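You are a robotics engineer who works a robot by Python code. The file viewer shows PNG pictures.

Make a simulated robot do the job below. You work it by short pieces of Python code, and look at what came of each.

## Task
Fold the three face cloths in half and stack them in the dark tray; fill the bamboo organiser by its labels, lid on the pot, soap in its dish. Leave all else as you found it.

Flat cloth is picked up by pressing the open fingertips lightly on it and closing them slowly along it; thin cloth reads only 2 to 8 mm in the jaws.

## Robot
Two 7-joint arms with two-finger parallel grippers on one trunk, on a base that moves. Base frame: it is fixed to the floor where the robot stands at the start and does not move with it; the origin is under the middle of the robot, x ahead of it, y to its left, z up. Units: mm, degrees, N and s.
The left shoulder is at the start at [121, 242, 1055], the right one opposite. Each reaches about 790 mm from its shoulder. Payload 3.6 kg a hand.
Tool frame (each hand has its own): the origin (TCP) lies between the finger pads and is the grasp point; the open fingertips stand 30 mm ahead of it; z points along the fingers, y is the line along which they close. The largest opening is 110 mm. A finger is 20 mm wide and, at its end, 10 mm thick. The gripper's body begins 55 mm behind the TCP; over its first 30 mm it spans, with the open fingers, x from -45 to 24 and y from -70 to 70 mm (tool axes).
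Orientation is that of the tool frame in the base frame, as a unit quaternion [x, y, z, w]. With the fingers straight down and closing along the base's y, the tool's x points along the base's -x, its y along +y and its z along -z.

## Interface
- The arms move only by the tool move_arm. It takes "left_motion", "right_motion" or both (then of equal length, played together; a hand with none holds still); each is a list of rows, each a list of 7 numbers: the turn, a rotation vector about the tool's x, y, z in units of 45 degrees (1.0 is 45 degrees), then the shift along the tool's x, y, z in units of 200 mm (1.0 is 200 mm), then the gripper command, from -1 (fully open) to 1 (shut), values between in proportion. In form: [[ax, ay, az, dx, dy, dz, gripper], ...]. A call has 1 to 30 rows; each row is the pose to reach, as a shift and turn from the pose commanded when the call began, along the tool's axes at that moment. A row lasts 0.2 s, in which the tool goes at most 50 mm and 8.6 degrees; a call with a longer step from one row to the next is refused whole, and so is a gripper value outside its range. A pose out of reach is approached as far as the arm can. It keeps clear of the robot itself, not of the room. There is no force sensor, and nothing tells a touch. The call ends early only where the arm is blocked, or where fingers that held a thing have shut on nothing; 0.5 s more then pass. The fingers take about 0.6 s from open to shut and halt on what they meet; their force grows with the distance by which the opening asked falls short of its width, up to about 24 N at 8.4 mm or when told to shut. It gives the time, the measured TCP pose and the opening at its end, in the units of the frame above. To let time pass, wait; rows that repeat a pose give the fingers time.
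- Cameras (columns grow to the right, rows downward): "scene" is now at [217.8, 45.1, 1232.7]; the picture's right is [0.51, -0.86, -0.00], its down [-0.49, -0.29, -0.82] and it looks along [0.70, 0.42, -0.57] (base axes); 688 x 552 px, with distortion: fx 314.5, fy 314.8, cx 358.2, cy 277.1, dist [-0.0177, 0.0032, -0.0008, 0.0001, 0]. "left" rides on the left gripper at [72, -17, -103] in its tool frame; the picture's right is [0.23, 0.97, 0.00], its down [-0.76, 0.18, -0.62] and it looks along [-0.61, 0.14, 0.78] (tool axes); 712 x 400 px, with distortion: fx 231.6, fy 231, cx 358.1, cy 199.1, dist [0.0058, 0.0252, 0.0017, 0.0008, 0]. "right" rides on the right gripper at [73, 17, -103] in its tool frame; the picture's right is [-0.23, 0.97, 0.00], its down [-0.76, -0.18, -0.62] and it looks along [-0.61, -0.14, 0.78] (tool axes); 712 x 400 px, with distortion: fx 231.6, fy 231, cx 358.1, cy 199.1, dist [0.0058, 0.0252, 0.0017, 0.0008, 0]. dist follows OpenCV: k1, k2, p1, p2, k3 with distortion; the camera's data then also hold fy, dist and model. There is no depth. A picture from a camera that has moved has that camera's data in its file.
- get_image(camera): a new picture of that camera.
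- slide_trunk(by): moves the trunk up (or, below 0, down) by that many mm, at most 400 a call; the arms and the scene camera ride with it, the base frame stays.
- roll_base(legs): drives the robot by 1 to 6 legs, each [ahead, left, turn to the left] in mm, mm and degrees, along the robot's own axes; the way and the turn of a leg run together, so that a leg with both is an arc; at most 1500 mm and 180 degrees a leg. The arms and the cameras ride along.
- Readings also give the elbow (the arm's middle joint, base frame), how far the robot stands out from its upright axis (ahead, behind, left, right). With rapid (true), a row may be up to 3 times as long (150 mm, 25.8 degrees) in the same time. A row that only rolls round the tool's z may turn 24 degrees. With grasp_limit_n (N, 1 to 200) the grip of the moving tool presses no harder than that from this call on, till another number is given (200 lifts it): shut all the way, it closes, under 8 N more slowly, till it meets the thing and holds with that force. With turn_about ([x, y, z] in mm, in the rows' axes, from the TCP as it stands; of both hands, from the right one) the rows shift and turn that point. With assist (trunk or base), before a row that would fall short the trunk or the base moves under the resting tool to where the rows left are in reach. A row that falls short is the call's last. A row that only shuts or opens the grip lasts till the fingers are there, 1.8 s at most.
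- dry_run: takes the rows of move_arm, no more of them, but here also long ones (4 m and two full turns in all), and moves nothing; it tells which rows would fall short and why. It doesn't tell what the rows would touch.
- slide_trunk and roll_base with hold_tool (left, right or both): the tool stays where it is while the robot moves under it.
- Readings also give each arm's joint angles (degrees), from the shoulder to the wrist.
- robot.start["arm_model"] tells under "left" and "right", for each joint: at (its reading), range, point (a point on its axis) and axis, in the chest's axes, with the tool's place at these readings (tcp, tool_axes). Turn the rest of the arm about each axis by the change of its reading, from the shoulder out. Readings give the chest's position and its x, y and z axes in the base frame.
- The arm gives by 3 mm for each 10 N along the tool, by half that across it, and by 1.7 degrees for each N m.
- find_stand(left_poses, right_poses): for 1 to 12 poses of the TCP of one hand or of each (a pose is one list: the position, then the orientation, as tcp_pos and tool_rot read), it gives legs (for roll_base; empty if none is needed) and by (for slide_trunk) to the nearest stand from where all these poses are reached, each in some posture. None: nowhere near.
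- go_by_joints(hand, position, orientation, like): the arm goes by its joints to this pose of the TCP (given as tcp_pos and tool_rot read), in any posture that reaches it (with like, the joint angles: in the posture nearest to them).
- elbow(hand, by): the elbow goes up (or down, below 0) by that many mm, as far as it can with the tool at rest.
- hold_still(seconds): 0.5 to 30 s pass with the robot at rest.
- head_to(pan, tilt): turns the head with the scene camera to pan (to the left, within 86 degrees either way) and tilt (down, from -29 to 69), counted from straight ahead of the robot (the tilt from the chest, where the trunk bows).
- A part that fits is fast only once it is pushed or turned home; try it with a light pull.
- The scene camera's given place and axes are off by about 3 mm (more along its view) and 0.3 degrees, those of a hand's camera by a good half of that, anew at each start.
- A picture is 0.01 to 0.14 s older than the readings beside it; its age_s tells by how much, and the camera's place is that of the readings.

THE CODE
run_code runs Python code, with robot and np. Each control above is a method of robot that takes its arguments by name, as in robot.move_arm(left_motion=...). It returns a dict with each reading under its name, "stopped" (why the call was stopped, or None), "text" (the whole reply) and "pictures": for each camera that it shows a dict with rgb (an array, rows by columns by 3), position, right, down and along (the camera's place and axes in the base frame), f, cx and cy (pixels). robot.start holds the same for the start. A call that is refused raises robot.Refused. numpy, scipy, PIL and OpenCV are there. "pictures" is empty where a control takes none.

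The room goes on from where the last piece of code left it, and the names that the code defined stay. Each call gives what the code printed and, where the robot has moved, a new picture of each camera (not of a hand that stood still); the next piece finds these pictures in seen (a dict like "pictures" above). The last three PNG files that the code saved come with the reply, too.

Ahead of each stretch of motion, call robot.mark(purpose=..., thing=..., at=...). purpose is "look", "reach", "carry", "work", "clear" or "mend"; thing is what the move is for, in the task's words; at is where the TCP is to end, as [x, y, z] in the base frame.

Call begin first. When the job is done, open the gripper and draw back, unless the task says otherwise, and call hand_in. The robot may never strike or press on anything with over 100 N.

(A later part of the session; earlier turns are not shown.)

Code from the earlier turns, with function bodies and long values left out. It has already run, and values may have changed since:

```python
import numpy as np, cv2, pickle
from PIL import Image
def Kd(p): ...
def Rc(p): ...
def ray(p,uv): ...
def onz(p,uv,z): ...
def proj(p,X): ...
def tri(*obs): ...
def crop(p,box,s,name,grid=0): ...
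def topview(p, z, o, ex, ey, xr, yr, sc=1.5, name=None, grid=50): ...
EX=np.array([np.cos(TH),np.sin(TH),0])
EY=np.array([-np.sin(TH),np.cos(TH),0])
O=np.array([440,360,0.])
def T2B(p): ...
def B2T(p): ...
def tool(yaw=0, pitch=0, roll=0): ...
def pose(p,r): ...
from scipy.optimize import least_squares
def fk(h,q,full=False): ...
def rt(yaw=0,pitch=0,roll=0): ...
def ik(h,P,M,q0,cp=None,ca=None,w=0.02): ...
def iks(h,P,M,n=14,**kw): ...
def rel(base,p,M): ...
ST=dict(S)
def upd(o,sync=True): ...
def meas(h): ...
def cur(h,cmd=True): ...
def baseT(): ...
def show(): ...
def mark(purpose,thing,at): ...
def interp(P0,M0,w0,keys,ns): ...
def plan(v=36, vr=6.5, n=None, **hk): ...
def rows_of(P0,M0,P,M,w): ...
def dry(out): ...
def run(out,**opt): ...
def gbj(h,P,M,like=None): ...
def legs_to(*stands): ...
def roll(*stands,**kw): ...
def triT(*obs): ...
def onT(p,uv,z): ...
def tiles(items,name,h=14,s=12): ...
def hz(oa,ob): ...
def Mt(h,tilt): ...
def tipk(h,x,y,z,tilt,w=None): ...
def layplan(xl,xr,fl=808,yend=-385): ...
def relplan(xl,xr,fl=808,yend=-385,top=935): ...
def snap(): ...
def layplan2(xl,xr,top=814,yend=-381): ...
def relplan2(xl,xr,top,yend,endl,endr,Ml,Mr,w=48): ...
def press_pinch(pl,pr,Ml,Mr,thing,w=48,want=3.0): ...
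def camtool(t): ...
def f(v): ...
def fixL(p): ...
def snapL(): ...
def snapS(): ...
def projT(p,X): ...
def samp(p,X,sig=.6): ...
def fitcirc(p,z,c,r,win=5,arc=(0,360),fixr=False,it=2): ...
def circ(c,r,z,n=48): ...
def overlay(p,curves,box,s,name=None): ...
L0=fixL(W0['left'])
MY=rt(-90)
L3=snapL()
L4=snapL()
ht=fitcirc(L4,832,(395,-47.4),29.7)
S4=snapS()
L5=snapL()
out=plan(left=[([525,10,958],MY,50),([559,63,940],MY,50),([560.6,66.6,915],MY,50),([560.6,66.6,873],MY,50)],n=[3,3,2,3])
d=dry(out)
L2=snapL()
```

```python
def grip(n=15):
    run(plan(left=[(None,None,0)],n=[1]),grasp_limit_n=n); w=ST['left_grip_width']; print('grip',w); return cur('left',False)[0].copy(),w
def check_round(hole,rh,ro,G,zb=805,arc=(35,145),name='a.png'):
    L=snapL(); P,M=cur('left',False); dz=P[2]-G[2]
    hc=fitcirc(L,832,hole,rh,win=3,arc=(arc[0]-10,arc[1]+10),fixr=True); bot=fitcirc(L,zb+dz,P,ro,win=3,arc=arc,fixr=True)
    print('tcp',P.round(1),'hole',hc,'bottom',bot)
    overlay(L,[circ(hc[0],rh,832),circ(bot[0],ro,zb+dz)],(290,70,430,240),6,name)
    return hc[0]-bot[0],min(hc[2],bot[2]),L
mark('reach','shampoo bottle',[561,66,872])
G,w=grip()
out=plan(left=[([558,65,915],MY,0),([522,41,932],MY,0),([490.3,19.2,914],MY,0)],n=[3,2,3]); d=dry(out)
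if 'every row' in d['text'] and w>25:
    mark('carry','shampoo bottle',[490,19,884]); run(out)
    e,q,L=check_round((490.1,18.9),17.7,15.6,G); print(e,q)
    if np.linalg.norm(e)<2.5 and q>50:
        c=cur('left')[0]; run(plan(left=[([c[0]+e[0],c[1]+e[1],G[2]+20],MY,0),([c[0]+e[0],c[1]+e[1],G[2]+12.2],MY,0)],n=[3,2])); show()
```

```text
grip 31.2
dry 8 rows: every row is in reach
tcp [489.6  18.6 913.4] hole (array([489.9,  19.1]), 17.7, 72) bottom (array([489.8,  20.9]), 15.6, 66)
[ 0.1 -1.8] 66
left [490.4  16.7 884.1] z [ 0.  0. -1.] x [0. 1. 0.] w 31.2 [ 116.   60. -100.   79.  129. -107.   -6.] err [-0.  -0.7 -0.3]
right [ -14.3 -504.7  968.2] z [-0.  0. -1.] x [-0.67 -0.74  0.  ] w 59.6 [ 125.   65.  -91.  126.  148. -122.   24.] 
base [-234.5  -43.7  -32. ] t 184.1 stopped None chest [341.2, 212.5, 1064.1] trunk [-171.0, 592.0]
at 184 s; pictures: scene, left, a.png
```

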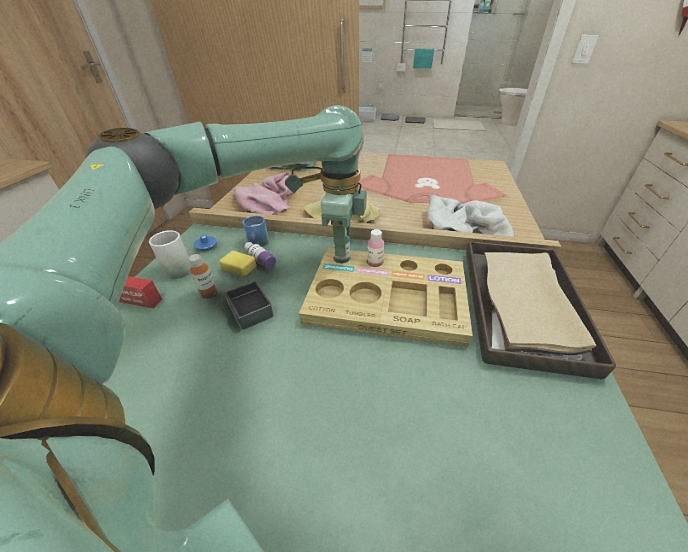

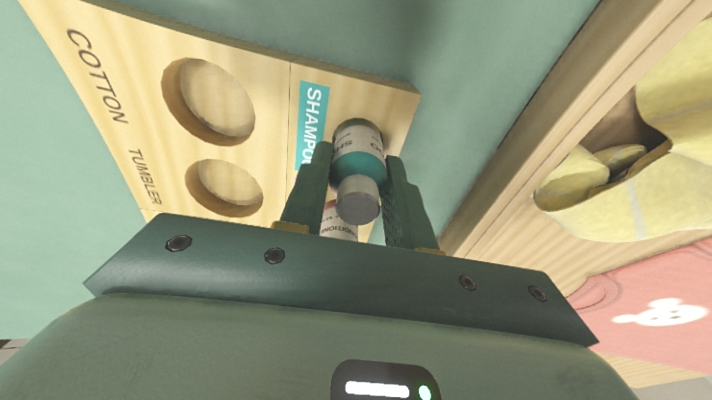

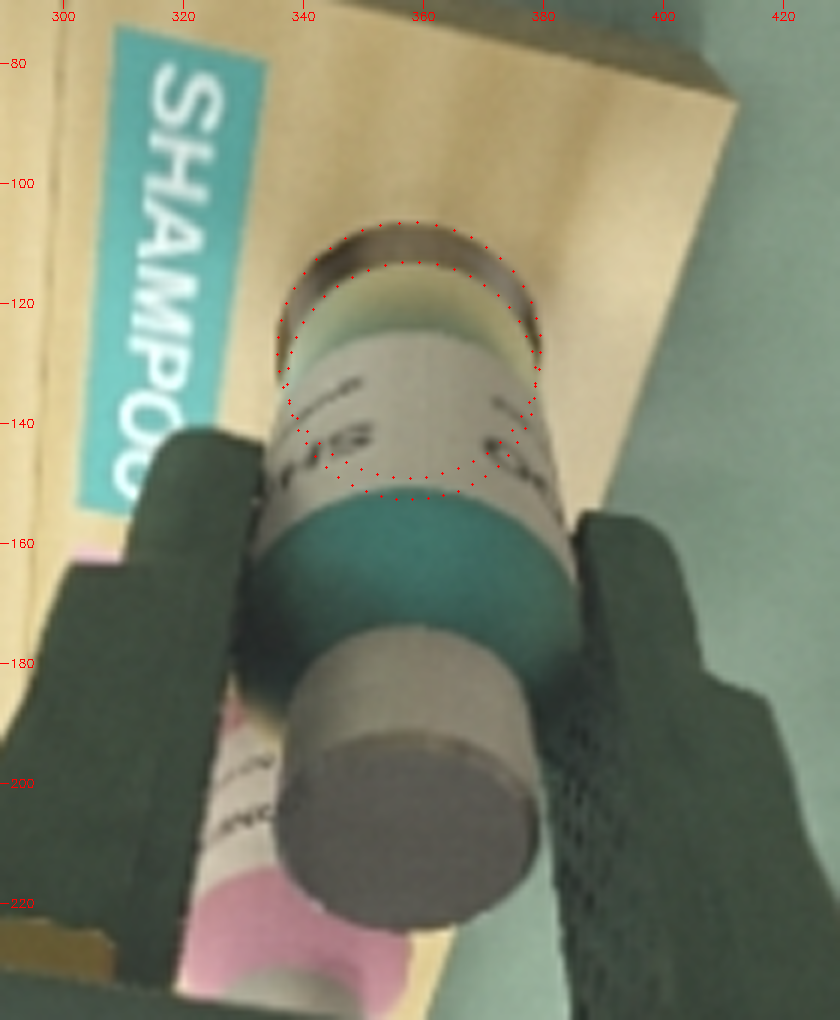

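```python
print('pot',[fitcirc(L3,z,(550,238),23.5,win=3.5,arc=(170,340)) for z in(858,861)])
print('cotton hole',fitcirc(L,832,(394,21),26.5))
mark('clear','shampoo bottle',[490,18,950])
run(plan(left=[(None,None,50),([490.5,18,948],MY,50)],n=[1,3]))
out=plan(left=[([515,120,955],MY,60),([549,238,920],MY,68)],n=[4,5]); d=dry(out)
if 'every row' in d['text']:
    mark('reach','cotton pot',[549,239,868]); run(out); show()
L6=snapL()
```

```text
pot [(array([553.8, 239. ]), 24.9, 58), (array([553.2, 239.6]), 25.2, 57)]
cotton hole (array([394.2,  21.2]), 26.6, 72)
dry 9 rows: every row is in reach
left [548.5 237.5 919.2] z [-0.  0. -1.] x [-0.  1.  0.] w 66.2 [ 117.   69.  -96.   48.  130. -118.  -39.] err [-0.5 -0.5 -0.8]
right [ -14.4 -504.5  968.2] z [-0.  0. -1.] x [-0.67 -0.74  0.  ] w 59.6 [ 125.   65.  -91.  126.  148. -122.   24.] 
base [-234.5  -43.7  -32. ] t 187.9 stopped None chest [340.7, 212.8, 1064.8] trunk [-171.0, 592.0]
at 188 s; pictures: scene, left
```

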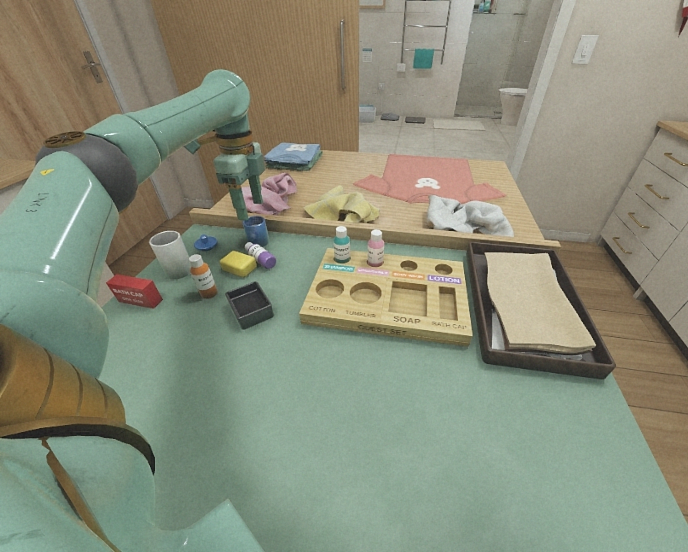

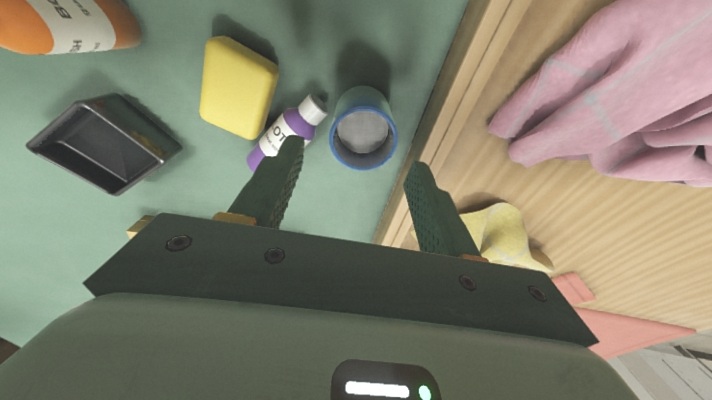

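```python
for z in(858,860,862): print(z,fitcirc(L6,z,(553,239.5),24.5,win=2),fitcirc(L3,z,(553,239.5),25,win=2,arc=(170,340)))
a=topview(L6,819,O,EX,EY,(400,640),(140,320),4,None,20); b_=topview(L6,829,O,EX,EY,(400,640),(140,320),4,None,20)
Image.fromarray(np.concatenate([a,b_],1)).save('a.png')
pc=fitcirc(L6,860,(553,239.5),24.5,win=2)
overlay(L6,[circ(pc[0],pc[1],860),circ(pc[0],pc[1],805)],(230,70,430,190),6,'b.png');
```

```text
858 (array([552.6, 238.1]), 25.3, 51) (array([554.5, 239.8]), 25.9, 60)
860 (array([552.3, 238.9]), 24.9, 53) (array([553.6, 239.7]), 25.5, 57)
862 (array([552.1, 239.8]), 24.6, 55) (array([552.7, 239.5]), 25.0, 56)
at 188 s; pictures: a.png, b.png
```

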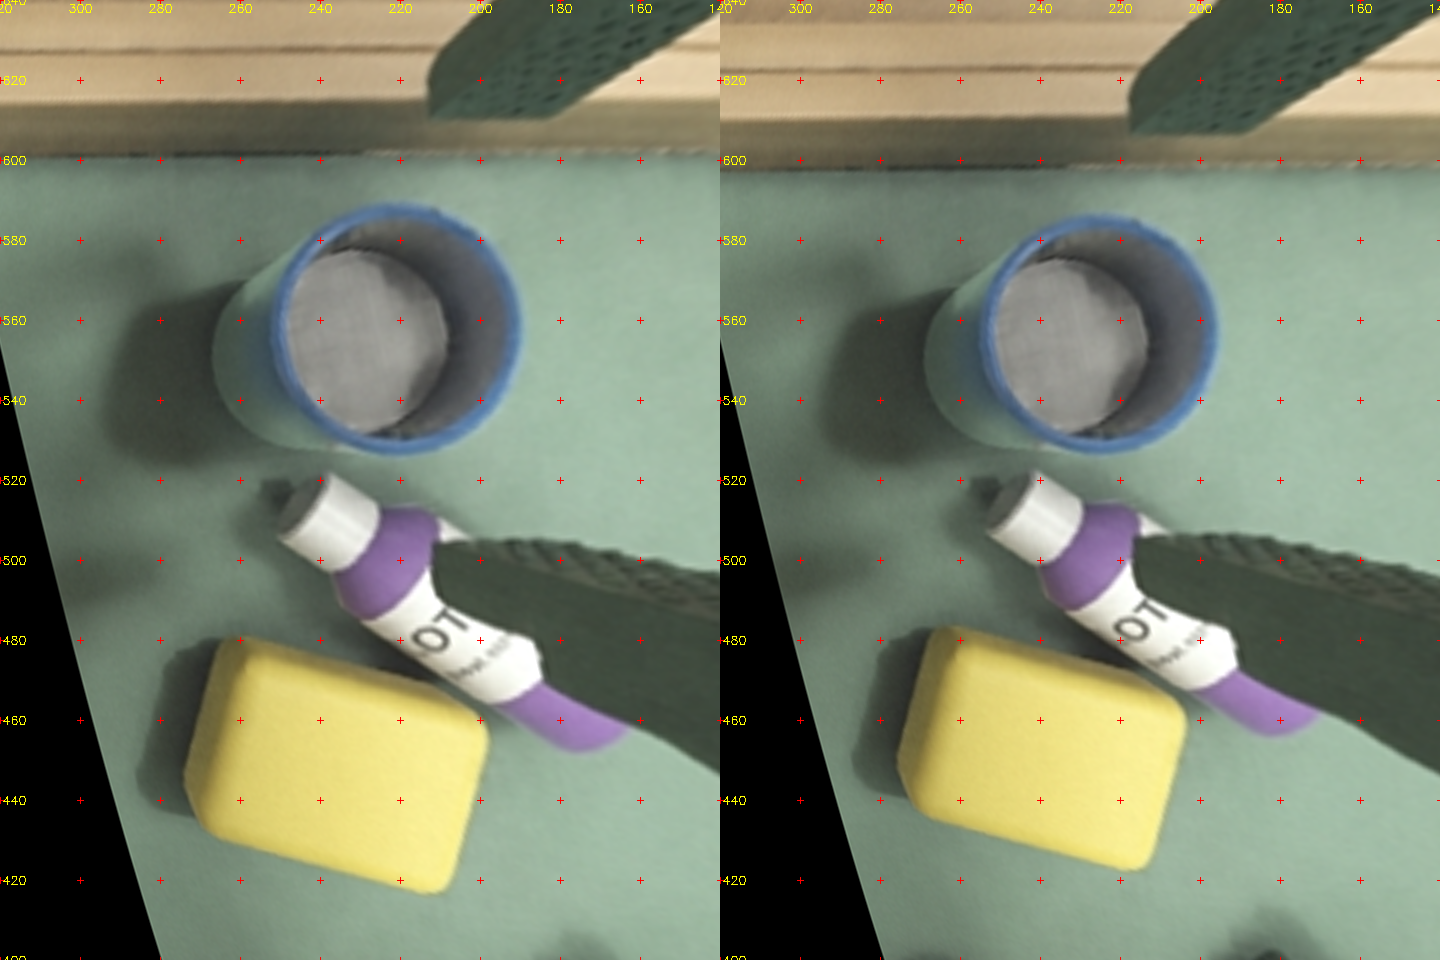

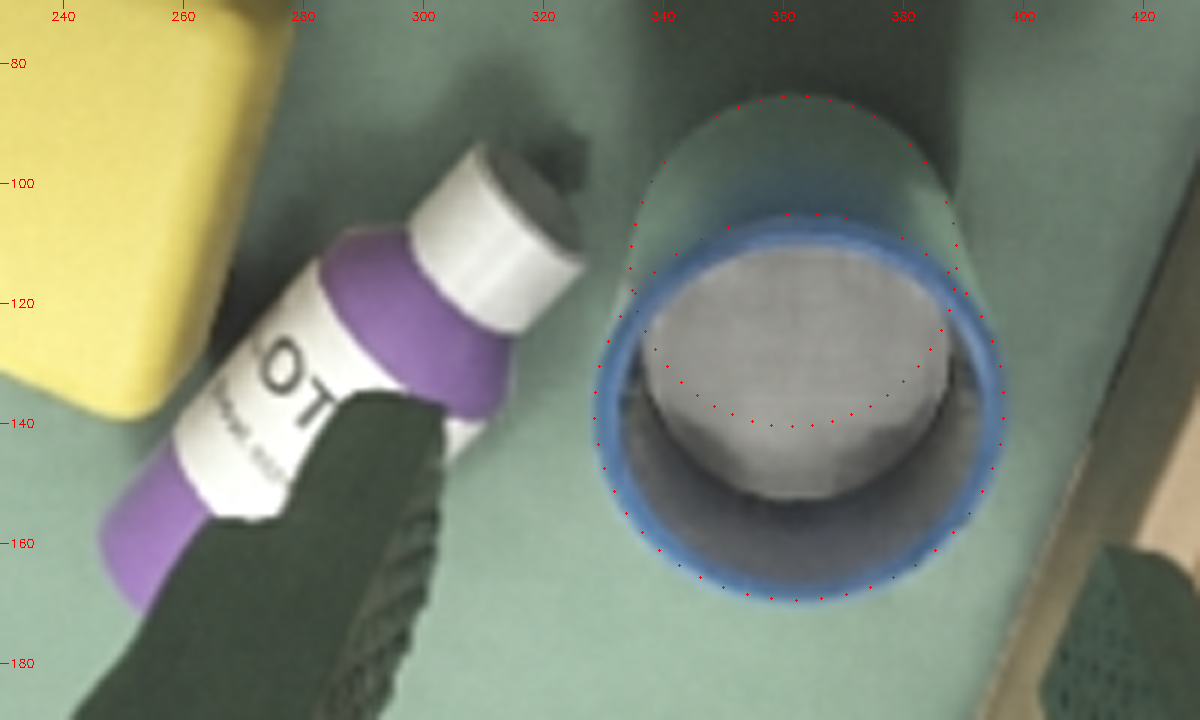

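```python
mark('reach','cotton pot',[552,239,871])
run(plan(left=[([552.6,239.9,897],MY,64),([552.7,239.9,872],MY,64)],n=[2,3])); show()
G,w=grip()
out=plan(left=[([550,238,925],MY,0),([480,165,940],MY,0),([408,50,930],MY,0),([394.5,21.8,913],MY,0)],n=[3,4,5,3]); d=dry(out)
if 'every row' in d['text'] and w>40:
    mark('carry','cotton pot',[394,21,884]); run(out)
    e,q,L=check_round((394.2,21.2),26.6,24.7,G,zb=804.5); print(e,q); show()
```

```text
left [552.3 239.7 871.1] z [-0.    0.01 -1.  ] x [-0.    1.    0.01] w 63.1 [ 110.   69.  -95.   47.  127. -109.  -45.] err [-0.4 -0.2 -0.9]
right [ -14.2 -504.6  968.1] z [-0.  0. -1.] x [-0.67 -0.74  0.  ] w 59.6 [ 125.   65.  -91.  126.  148. -122.   24.] 
base [-234.5  -43.7  -32. ] t 189.2 stopped None chest [340.9, 212.8, 1064.7] trunk [-171.0, 592.0]
grip 49.5
dry 15 rows: every row is in reach
tcp [394.4  21.3 912.1] hole (array([393.9,  21.1]), 26.6, 69) bottom (array([394.4,  21.6]), 24.7, 70)
[-0.5 -0.5] 69
left [394.4  21.3 912.1] z [ 0.  0. -1.] x [-0.  1.  0.] w 49.3 [ 121.   72.  -99.  107.  133. -114.   14.] err [-0.1 -0.5 -0.9]
right [ -14.2 -504.6  968.2] z [-0.  0. -1.] x [-0.67 -0.74  0.  ] w 59.6 [ 126.   65.  -91.  126.  148. -122.   24.] 
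base [-234.5  -43.7  -32. ] t 193.8 stopped None chest [341.2, 212.6, 1063.9] trunk [-171.0, 592.0]
at 194 s; pictures: scene, left, a.png
```

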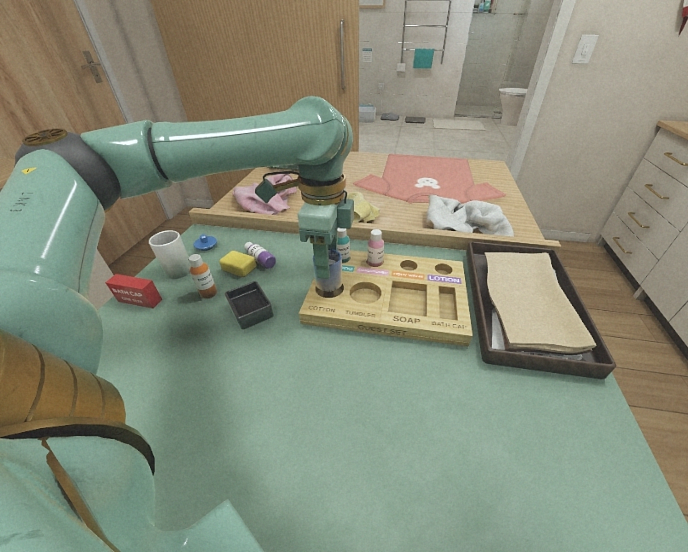

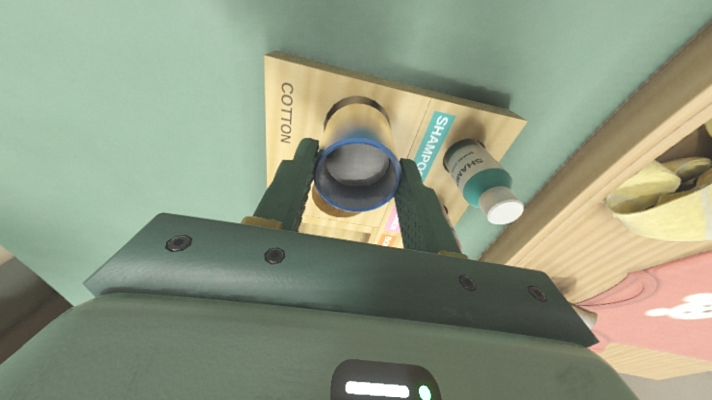

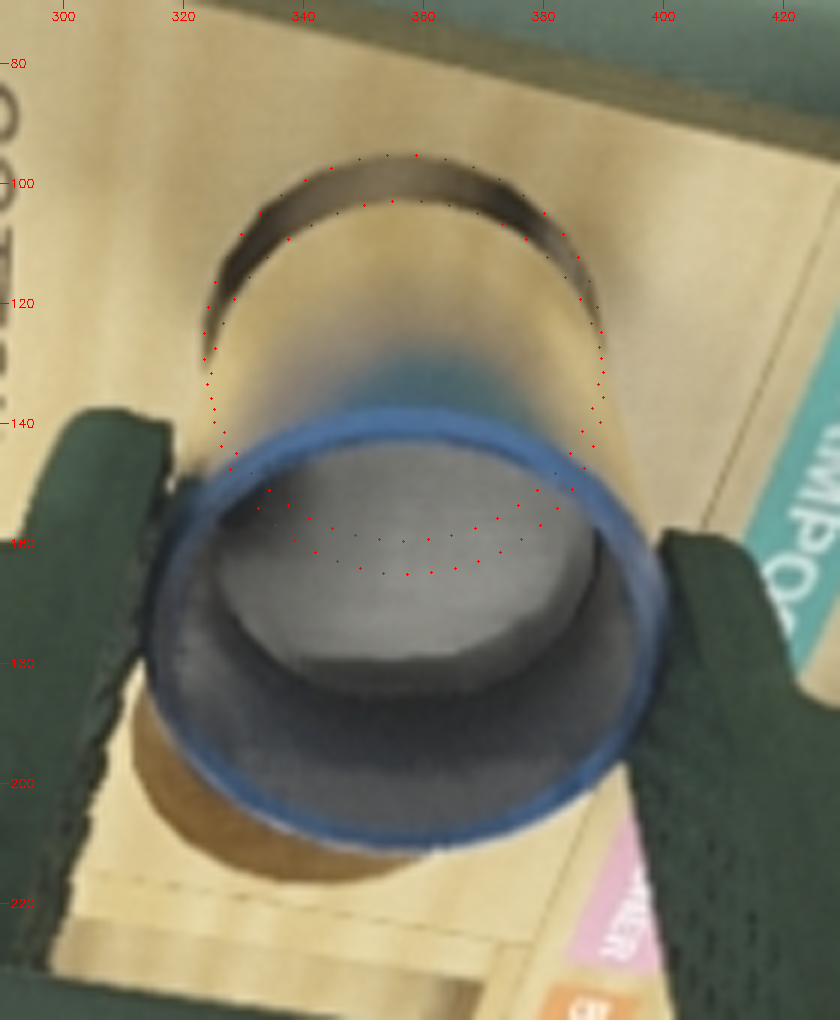

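```python
c=cur('left')[0]
mark('carry','cotton pot',[394,21,884])
run(plan(left=[([c[0]+e[0],c[1]+e[1],G[2]+20],MY,0),([c[0]+e[0],c[1]+e[1],G[2]+12.2],MY,0)],n=[3,2])); show()
if abs(cur('left',False)[0][2]-cur('left')[0][2])<1.5:
    mark('clear','cotton pot',[394,21,935])
    run(plan(left=[(None,None,66),([393,23,935],MY,68)],n=[1,3]))
    out=plan(left=[([360,105,942],rt(-65),84),([337,160,915],rt(-45),96)],n=[4,4]); d=dry(out)
    if 'every row' in d['text']:
        mark('reach','soap dish',[336,161,853]); run(out); show()
L7=snapL()
```

```text
left [393.6  20.8 883.1] z [ 0.  0. -1.] x [-0.  1.  0.] w 49.3 [ 117.   72.  -99.  107.  128. -108.   12.] err [-0.4 -0.5 -0.2]
right [ -14.3 -504.7  968.1] z [-0.  0. -1.] x [-0.67 -0.74  0.  ] w 59.6 [ 126.   65.  -91.  126.  148. -122.   24.] 
base [-234.5  -43.7  -32. ] t 195.1 stopped None chest [341.2, 212.5, 1063.9] trunk [-171.0, 592.0]
dry 8 rows: every row is in reach
left [336.  159.2 914.3] z [ 0.  0. -1.] x [-0.71  0.7  -0.  ] w 95.7 [ 130.  100. -102.  121.  138. -127.   54.] err [-1.  -0.8 -0.7]
right [ -14.3 -504.7  968.1] z [-0.  0. -1.] x [-0.67 -0.74  0.  ] w 59.6 [ 125.   65.  -91.  126.  148. -122.   24.] 
base [-234.5  -43.7  -32. ] t 198.7 stopped None chest [340.9, 212.6, 1064.5] trunk [-171.0, 592.0]
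at 199 s; pictures: scene, left
```

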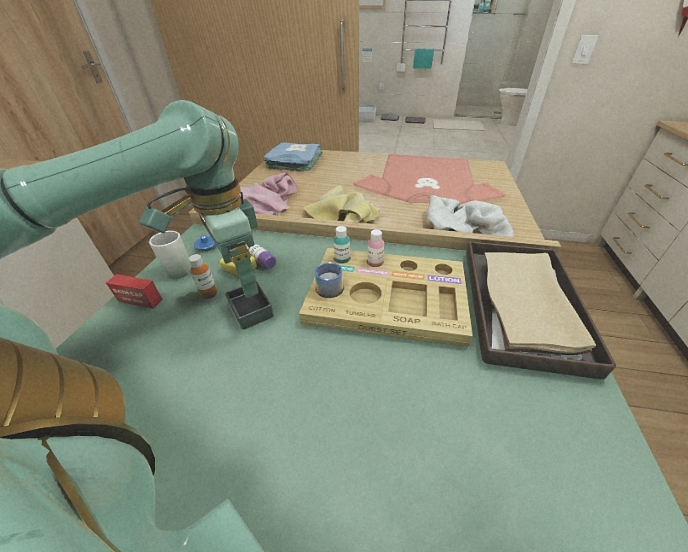

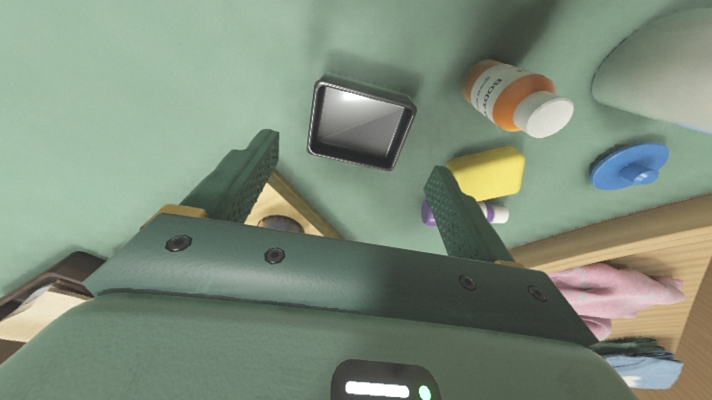

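```python
def rectpts(c,ang,a,b,z,n=14,fr=1.0):
    t=np.linspace(-fr,fr,n); u=np.array([np.cos(np.radians(ang)),np.sin(np.radians(ang))]); v=np.array([-u[1],u[0]])
    P=np.concatenate([np.outer(np.ones(n),u*a/2)+np.outer(t,v*b/2),np.outer(np.ones(n),v*b/2)+np.outer(t,u*a/2),np.outer(-np.ones(n),u*a/2)+np.outer(t,v*b/2),np.outer(-np.ones(n),v*b/2)+np.outer(t,u*a/2)])+np.array(c[:2])
    return np.c_[P,np.full(len(P),z)]
def fitrect(p,z,c,ang,a,b,win=4,sides=(0,1,2,3),fix=False,fr=.75,it=2):
    x=np.array([c[0],c[1],ang,a,b],float); n=20
    for k in range(it):
        P=rectpts(x[:2],x[2],x[3],x[4],z,n,fr); A=np.radians(x[2]+90*np.repeat(np.arange(4),n)); N=np.c_[np.cos(A),np.sin(A),0*A]; sd=np.repeat(np.arange(4),n)
        ds=np.arange(-win,win+.01,.2); V=samp(p,(P[:,None]+ds[None,:,None]*N[:,None]).reshape(-1,3)).reshape(len(P),len(ds),3)
        Gd=np.linalg.norm(V[:,4:]-V[:,:-4],axis=2); ok=~np.isnan(Gd).any(1); Gd=np.nan_to_num(Gd); j=Gd.argmax(1); ok&=(j>0)&(j<Gd.shape[1]-1)&np.isin(sd,sides)
        E=(P+ds[j+2][:,None]*N)[ok,:2]; s_=sd[ok]; x0=x.copy()
        def f(y):
            A=np.radians(y[2]+90*s_); ab=(x0[3:] if fix else y[3:])
            return np.r_[(E[:,0]-y[0])*np.cos(A)+(E[:,1]-y[1])*np.sin(A)-ab[s_%2]/2,(y-x0)*1e-3]
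        r_=least_squares(f,x,loss='cauchy',f_scale=.35); x=r_.x; win=max(1.6,win*.5)
    return x.round(1),[int((np.abs(r_.fun[:-5][s_==i])<.6).sum()) for i in range(4)]
for z in(828,831,834): print(z,fitrect(L7,z,(337,160),45,79,62),fitrect(L6,z,(337,160),45,79,62))
dr,_=fitrect(L7,831,(337,160),45,79,62)
overlay(L7,[rectpts(dr[:2],*dr[2:],831),rectpts(dr[:2],*dr[2:],804)],(290,60,440,190),7,'a.png')
print('pocket',fitrect(L0,832,(396,-126),0.6,84,66),'slot',fitrect(L0,832,(396,-197),0.6,84,30))
print('orange',fitcirc(L7,890,(364,261),10.5,win=5),'lid',[fitcirc(L7,z,(513,346),25,win=6) for z in(810,813,816)])
crop(L7,(560,0,712,210),5,'b.png',20);
```

```text
828 (array([338.5, 158.3,  43.8,  75.7,  59.1]), [20, 16, 19, 20]) (array([337. , 158.9,  43.9,  85.5,  62.7]), [6, 20, 19, 16])
831 (array([337.4, 159. ,  43.9,  74.4,  58.3]), [20, 16, 20, 20]) (array([337.3, 158.6,  44.1,  76.3,  61.7]), [20, 20, 19, 18])
834 (array([336.4, 159.6,  43.9,  73.2,  57.3]), [20, 16, 20, 20]) (array([338.3, 159.1,  44.1,  75.7,  60.7]), [20, 20, 1, 20])
pocket (array([ 395.6, -126.1,    0.2,   84.2,   66.2]), [20, 20, 20, 20]) slot (array([ 396.2, -196.1,   -0.4,   84.5,   30. ]), [20, 16, 10, 15])
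orange (array([365.1, 260.4]), 10.4, 62) lid [(array([515.2, 350.2]), 24.1, 18), (array([513.4, 348.3]), 23.5, 15), (array([511.6, 352.1]), 25.3, 58)]
at 199 s; pictures: a.png, b.png
```

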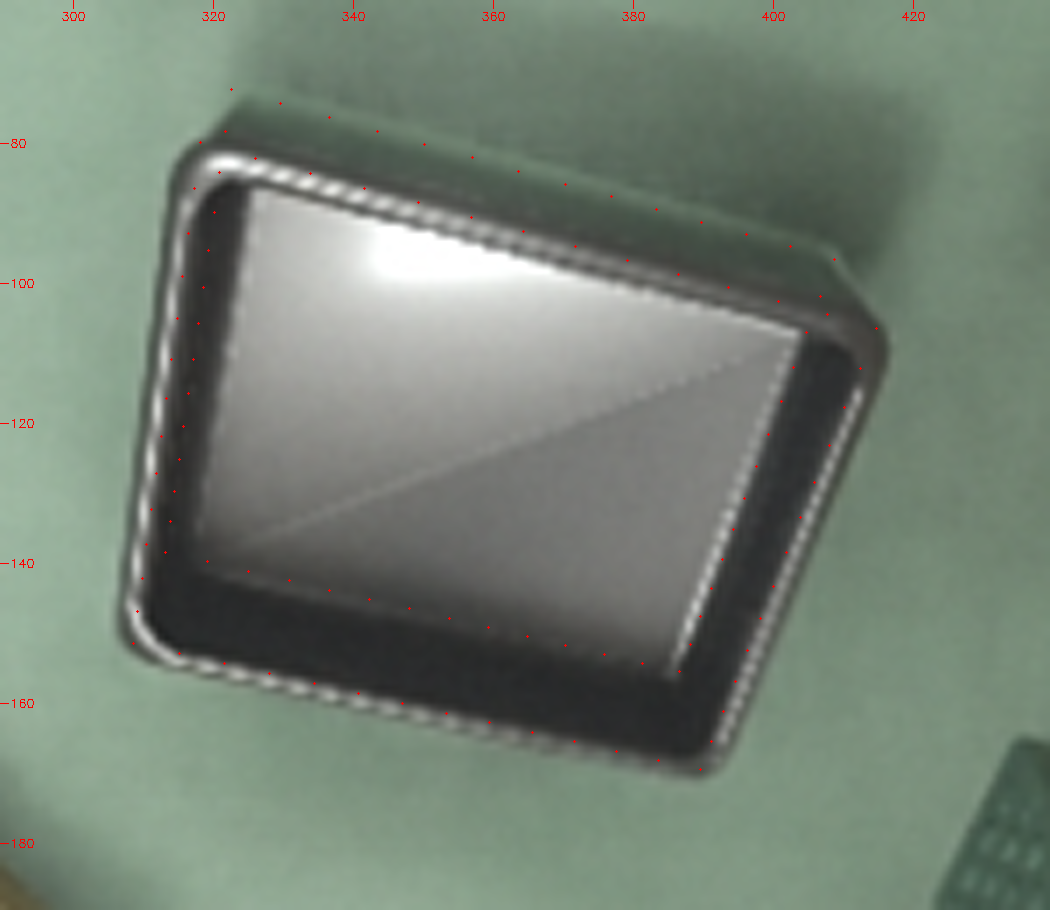

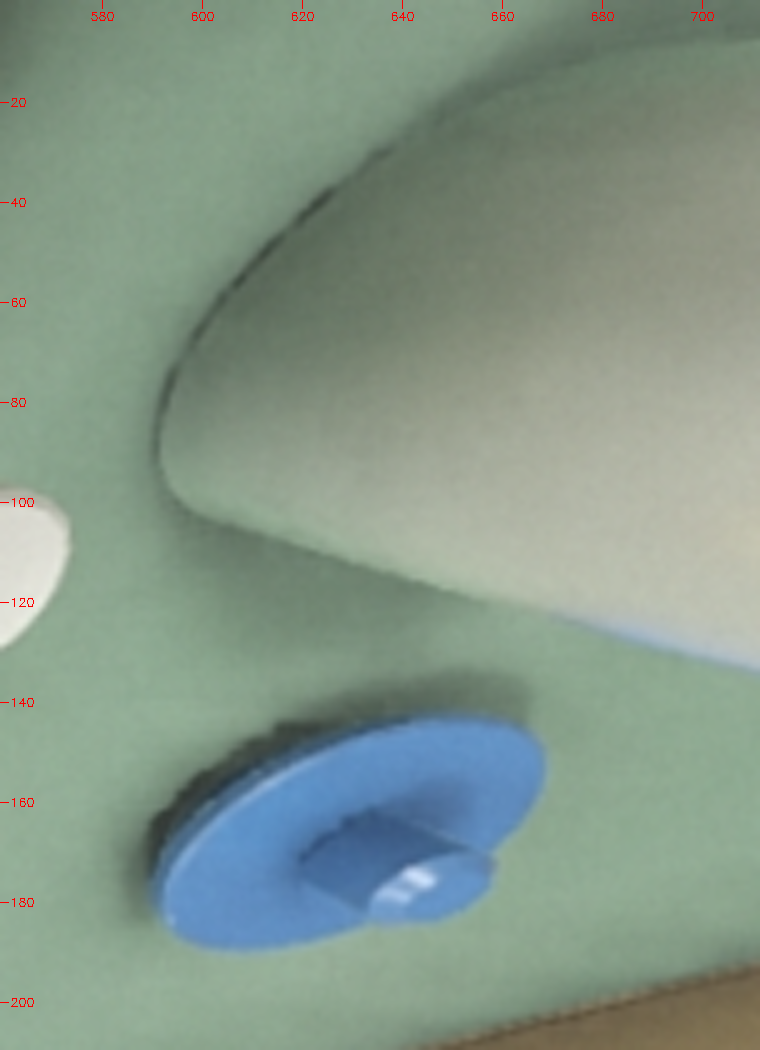

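```python
MD=rt(-46)
mark('reach','soap dish',[337.4,159,852])
run(plan(left=[([338.2,159.8,880],MD,95),([338.2,159.8,852.7],MD,95)],n=[2,3])); show()
G,w=grip(12); L8=snapL()
MP=rt(-89.8)
out=plan(left=[([336,155,905],MD,0),([335,70,945],rt(-58),0),([375,-70,940],rt(-80),0),([395.8,-122,915],MP,0),([395.8,-125.6,892],MP,0)],n=[3,3,5,3,2]); d=dry(out)
if 'every row' in d['text'] and w>70:
    mark('carry','soap dish',[395.6,-126,864]); run(out); show()
L9=snapL()
```

```text
left [338.1 159.1 851.9] z [ 0.  0. -1.] x [-0.7   0.72  0.  ] w 95.7 [ 131.  100. -114.  121.  123. -112.   44.] err [-0.1 -0.7 -0.8]
right [ -14.4 -504.5  968.2] z [-0.  0. -1.] x [-0.67 -0.74  0.  ] w 59.6 [ 125.   65.  -91.  126.  148. -122.   24.] 
base [-234.5  -43.7  -32. ] t 200.0 stopped None chest [341.0, 212.7, 1064.1] trunk [-171.0, 592.0]
grip 79.6
dry 16 rows: every row is in reach
left [ 395.6 -126.2  890.5] z [ 0.  0. -1.] x [-0.  1.  0.] w 79.6 [ 113.   47.  -95.   93.  129. -108.   23.] err [-0.2 -0.6 -1.5]
right [ -14.2 -504.7  968.1] z [-0.  0. -1.] x [-0.67 -0.74  0.  ] w 59.6 [ 126.   65.  -91.  126.  148. -122.   24.] 
base [-234.5  -43.7  -32. ] t 204.9 stopped None chest [341.4, 212.7, 1063.9] trunk [-171.0, 592.0]
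at 205 s; pictures: scene, left
```

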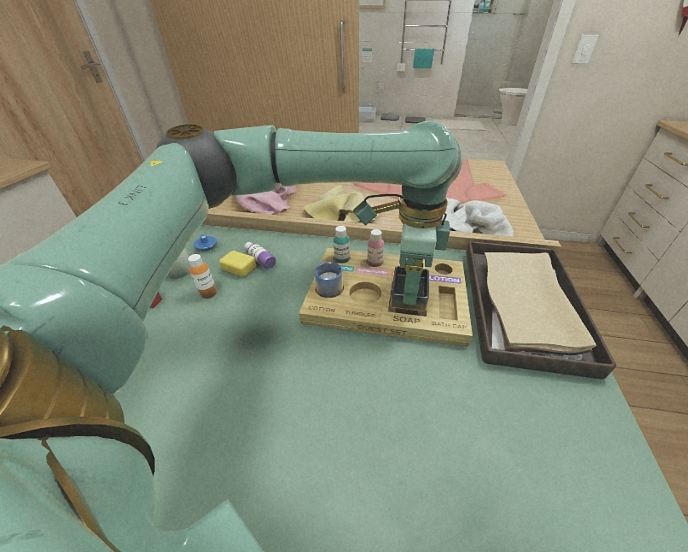

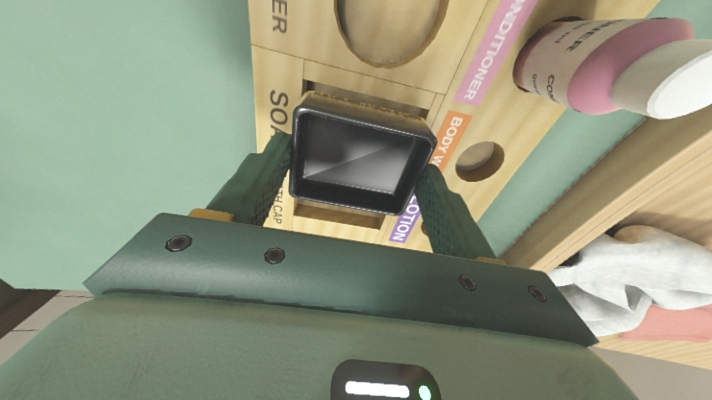

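```python
P=cur('left',False)[0]; dz=P[2]-G[2]
rim=fitrect(L9,830.5+dz,P,0,75.5,58.5,win=2); print('rim',rim,'tcp',P)
print('before lift',fitrect(L8,830.5,G,44,75.5,58.5,win=2),G)
pk=fitrect(L9,832,(395.6,-126.1),0.2,84.2,66.2,win=2,sides=(1,),fix=True); print(pk)
print('tumbler hole',fitcirc(L9,832,(394.8,-46.8),29.6),'wash',fitcirc(L9,832,(491.9,-121.7),17.7))
for uv in[(303,80),(428,109)]: print(onT(L9,uv,832))
overlay(L9,[rectpts(rim[0][:2],rim[0][2],80,62,830+dz),rectpts(rim[0][:2],rim[0][2],80,62,804+dz),rectpts((395.6,-126.1),0.2,84.2,66.2,832)],(270,60,460,240),6,'a.png');
```

```text
rim (array([ 396. , -127. ,    0.1,   75.4,   58.6]), [14, 9, 13, 20]) tcp [ 395.61 -126.24  890.5 ]
before lift (array([338. , 158.3,  43.9,  75.6,  58.8]), [20, 17, 10, 17]) [337.81 159.02 852.1 ]
(array([ 395.6, -125.8,    0.5,   84.2,   66.2]), [0, 20, 0, 0])
tumbler hole (array([394.7, -46.9]), 29.7, 36) wash (array([ 491.4, -121.3]), 17.8, 72)
[353.6 -94.  832. ]
[436.3 -92.4 832. ]
at 205 s; pictures: a.png
```

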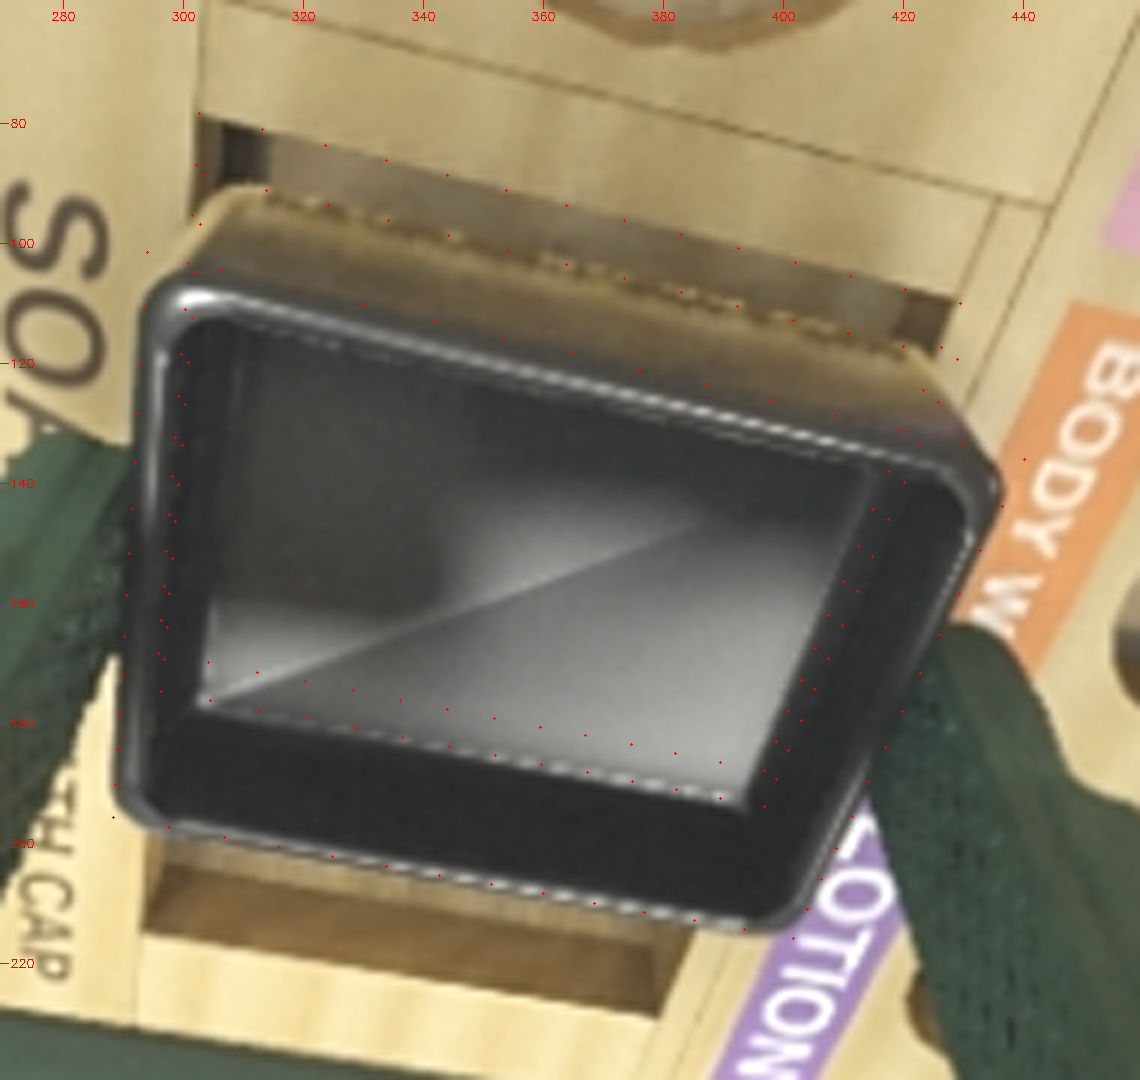

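```python
c=cur('left')[0]; MP=rt(-89.4)
mark('carry','soap dish',[395,-126,864])
run(plan(left=[([c[0]-.7,c[1]+.7,G[2]+22],MP,0),([c[0]-.7,c[1]+.7,G[2]+12.6],MP,0)],n=[3,2])); show()
```

```text
left [ 394.6 -125.6  865.2] z [ 0.  0. -1.] x [-0.01  1.    0.  ] w 79.9 [ 110.   47.  -95.   94.  125. -105.   22.] err [-0.5 -0.7  0.5]
right [ -14.5 -504.8  968.2] z [ 0.  0. -1.] x [-0.67 -0.74  0.  ] w 59.6 [ 126.   65.  -91.  126.  148. -122.   24.] 
base [-234.5  -43.7  -32. ] t 206.2 stopped None chest [341.1, 212.6, 1064.0] trunk [-171.0, 592.0]
at 206 s; pictures: scene, left
```

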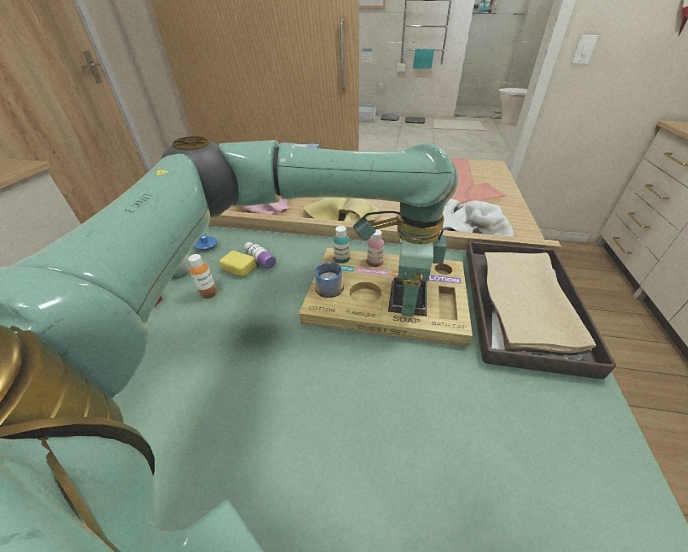

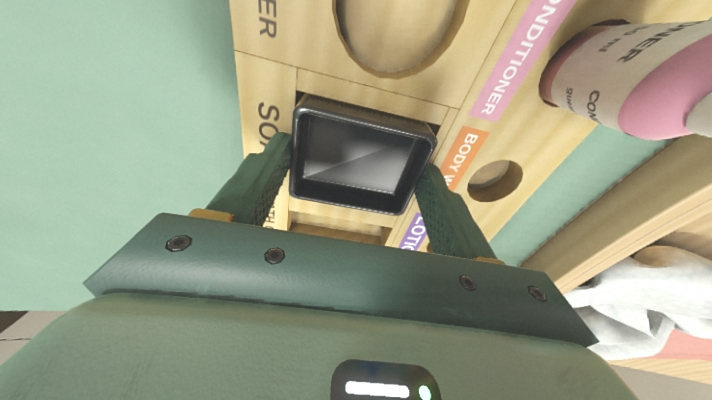

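```python
mark('clear','soap dish',[395,-125,930])
run(plan(left=[(None,None,92),([395,-122,935],MP,92)],n=[1,3]))
out=plan(left=[([405,0,965],rt(-65),90),([435,150,960],rt(-33),86),([452,236,908],rt(-16),82)],n=[4,5,5]); d=dry(out)
if 'every row' in d['text']:
    mark('reach','soap',[453,238,848]); run(out); show()
L10=snapL()
for z in(822,825,828): print(z,fitrect(L10,z,(452,238),74,66,49,win=5),fitrect(L6,z,(452,238),74,66,49,win=5))
topview(L10,825,O,EX,EY,(380,560),(140,320),5,'a.png',20);
```

```text
dry 14 rows: every row is in reach
left [451.4 236.3 907.3] z [-0. -0. -1.] x [-0.96  0.28  0.  ] w 82.7 [ 127.   90. -103.   86.  131. -120.   53.] err [-0.6  0.3 -0.7]
right [ -14.4 -504.5  968.2] z [-0.  0. -1.] x [-0.67 -0.74  0.  ] w 59.6 [ 126.   65.  -91.  126.  148. -122.   24.] 
base [-234.5  -43.7  -32. ] t 210.9 stopped None chest [341.2, 212.9, 1063.9] trunk [-171.0, 592.0]
822 (array([450.9, 236.3,  74.8,  64.1,  46.2]), [20, 20, 20, 20]) (array([450.2, 237.5,  75.6,  70.3,  50. ]), [18, 19, 17, 18])
825 (array([449.7, 236.4,  74.8,  63. ,  45.4]), [20, 20, 20, 20]) (array([451.5, 238.6,  75.4,  69.4,  49.2]), [18, 19, 19, 17])
828 (array([452.9, 235.2,  74.7,  62.2,  53.7]), [17, 20, 19, 2]) (array([452.7, 239.7,  75.5,  68.3,  48.5]), [18, 18, 19, 18])
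at 211 s; pictures: scene, left, a.png
```

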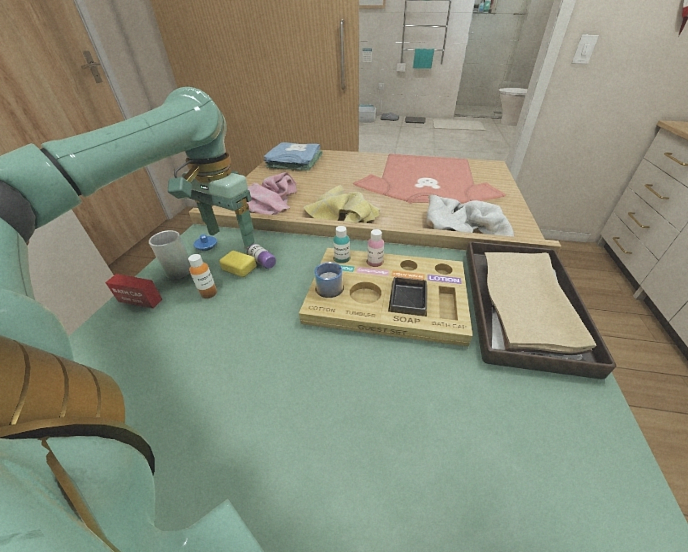

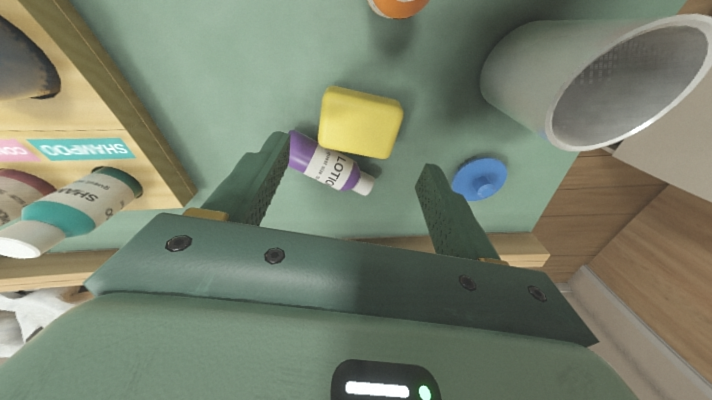

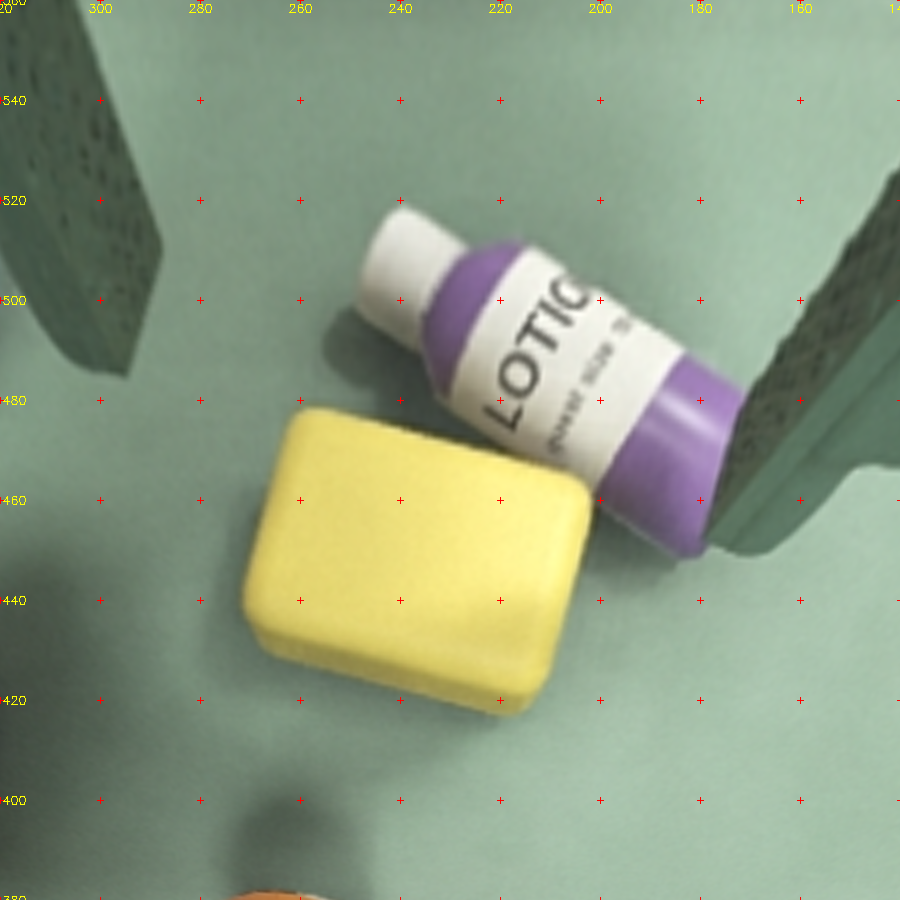

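```python
MS=rt(-15.2)
mark('reach','soap',[450,236.3,846])
run(plan(left=[([450.4,236.6,875],MS,76),([450.4,236.6,847],MS,76)],n=[2,3])); show()
G,w=grip(12); L11=snapL()
MP=rt(-89.5)
out=plan(left=[([448,236,900],MS,0),([425,150,945],rt(-35),0),([400,10,955],rt(-65),0),([395.5,-110,925],rt(-87),0),([395.5,-125.2,895],MP,0)],n=[3,3,4,4,3]); d=dry(out)
if 'every row' in d['text'] and w>50:
    mark('carry','soap',[395,-126,874]); run(out); show()
L12=snapL()
```

```text
left [450.4 236.6 846.4] z [-0.  0. -1.] x [-0.96  0.26  0.  ] w 77.9 [ 120.   91. -107.   87.  123. -105.   46.] err [-0.  -0.  -0.6]
right [ -14.3 -504.6  968.2] z [-0.  0. -1.] x [-0.67 -0.74  0.  ] w 59.6 [ 126.   65.  -91.  126.  148. -122.   24.] 
base [-234.5  -43.7  -32. ] t 212.1 stopped None chest [341.3, 212.8, 1063.9] trunk [-171.0, 592.0]
grip 63.6
dry 17 rows: every row is in reach
left [ 395.3 -126.4  893.5] z [-0.  0. -1.] x [-0.01  1.    0.  ] w 63.6 [ 110.   47.  -90.   93.  129. -113.   25.] err [-0.2 -1.2 -1.5]
right [ -14.2 -504.7  968.1] z [-0.  0. -1.] x [-0.67 -0.74  0.  ] w 59.6 [ 126.   65.  -91.  126.  148. -122.   24.] 
base [-234.5  -43.7  -32. ] t 217.1 stopped None chest [341.4, 212.7, 1064.0] trunk [-171.0, 592.0]
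at 217 s; pictures: scene, left
```

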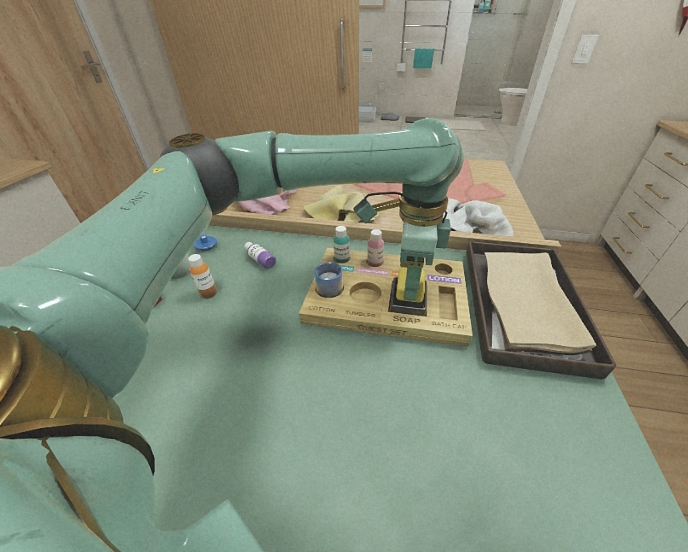

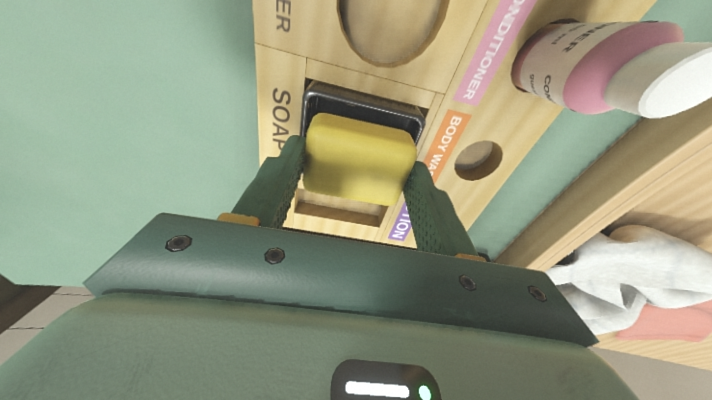

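```python
P=cur('left',False)[0]; dz=P[2]-G[2]
sf=fitrect(L12,823+dz,P,0.5,63.6,45,win=3,sides=(3,),fix=True); print(sf,P)
overlay(L12,[rectpts((P[0],sf[0][1]),sf[0][2],63.6,45,823+dz),rectpts((P[0],sf[0][1]),sf[0][2],63.6,45,806+dz),rectpts((395,-126),0.5,73.5,56,843)],(280,65,440,220),6,'a.png')
if abs(sf[0][1]+126)<3:
    c=cur('left')[0]; dy=-126-sf[0][1]
    mark('carry','soap',[395,-126,875])
    run(plan(left=[([395.4,c[1]+dy,875.5],MP,0)],n=[3])); show()
    mark('clear','soap',[395,-126,935])
    run(plan(left=[(None,None,74),([393,-122,940],MP,70)],n=[1,4])); show()
```

```text
(array([ 395.4, -127.2,    1.8,   63.6,   45. ]), [0, 0, 0, 10]) [ 395.35 -126.36  893.5 ]
left [ 395.2 -124.9  875.3] z [ 0.  0. -1.] x [-0.01  1.    0.  ] w 63.6 [ 108.   48.  -90.   93.  126. -110.   24.] err [-0.2 -0.9 -0.2]
right [ -14.6 -504.7  968.3] z [ 0.  0. -1.] x [-0.67 -0.74  0.  ] w 59.6 [ 126.   65.  -91.  126.  148. -122.   24.] 
base [-234.5  -43.7  -32. ] t 218.0 stopped None chest [341.0, 212.6, 1064.1] trunk [-171.0, 592.0]
left [ 392.4 -122.6  938.6] z [ 0.  0. -1.] x [-0.01  1.    0.  ] w 70.6 [ 116.   47.  -91.   93.  136. -118.   28.] err [-0.6 -0.6 -1.4]
right [ -14.3 -504.7  968. ] z [-0.  0. -1.] x [-0.67 -0.74  0.  ] w 59.6 [ 126.   65.  -91.  126.  148. -122.   24.] 
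base [-234.5  -43.7  -32. ] t 219.7 stopped None chest [341.3, 212.7, 1064.0] trunk [-171.0, 592.0]
at 220 s; pictures: scene, left, a.png
```

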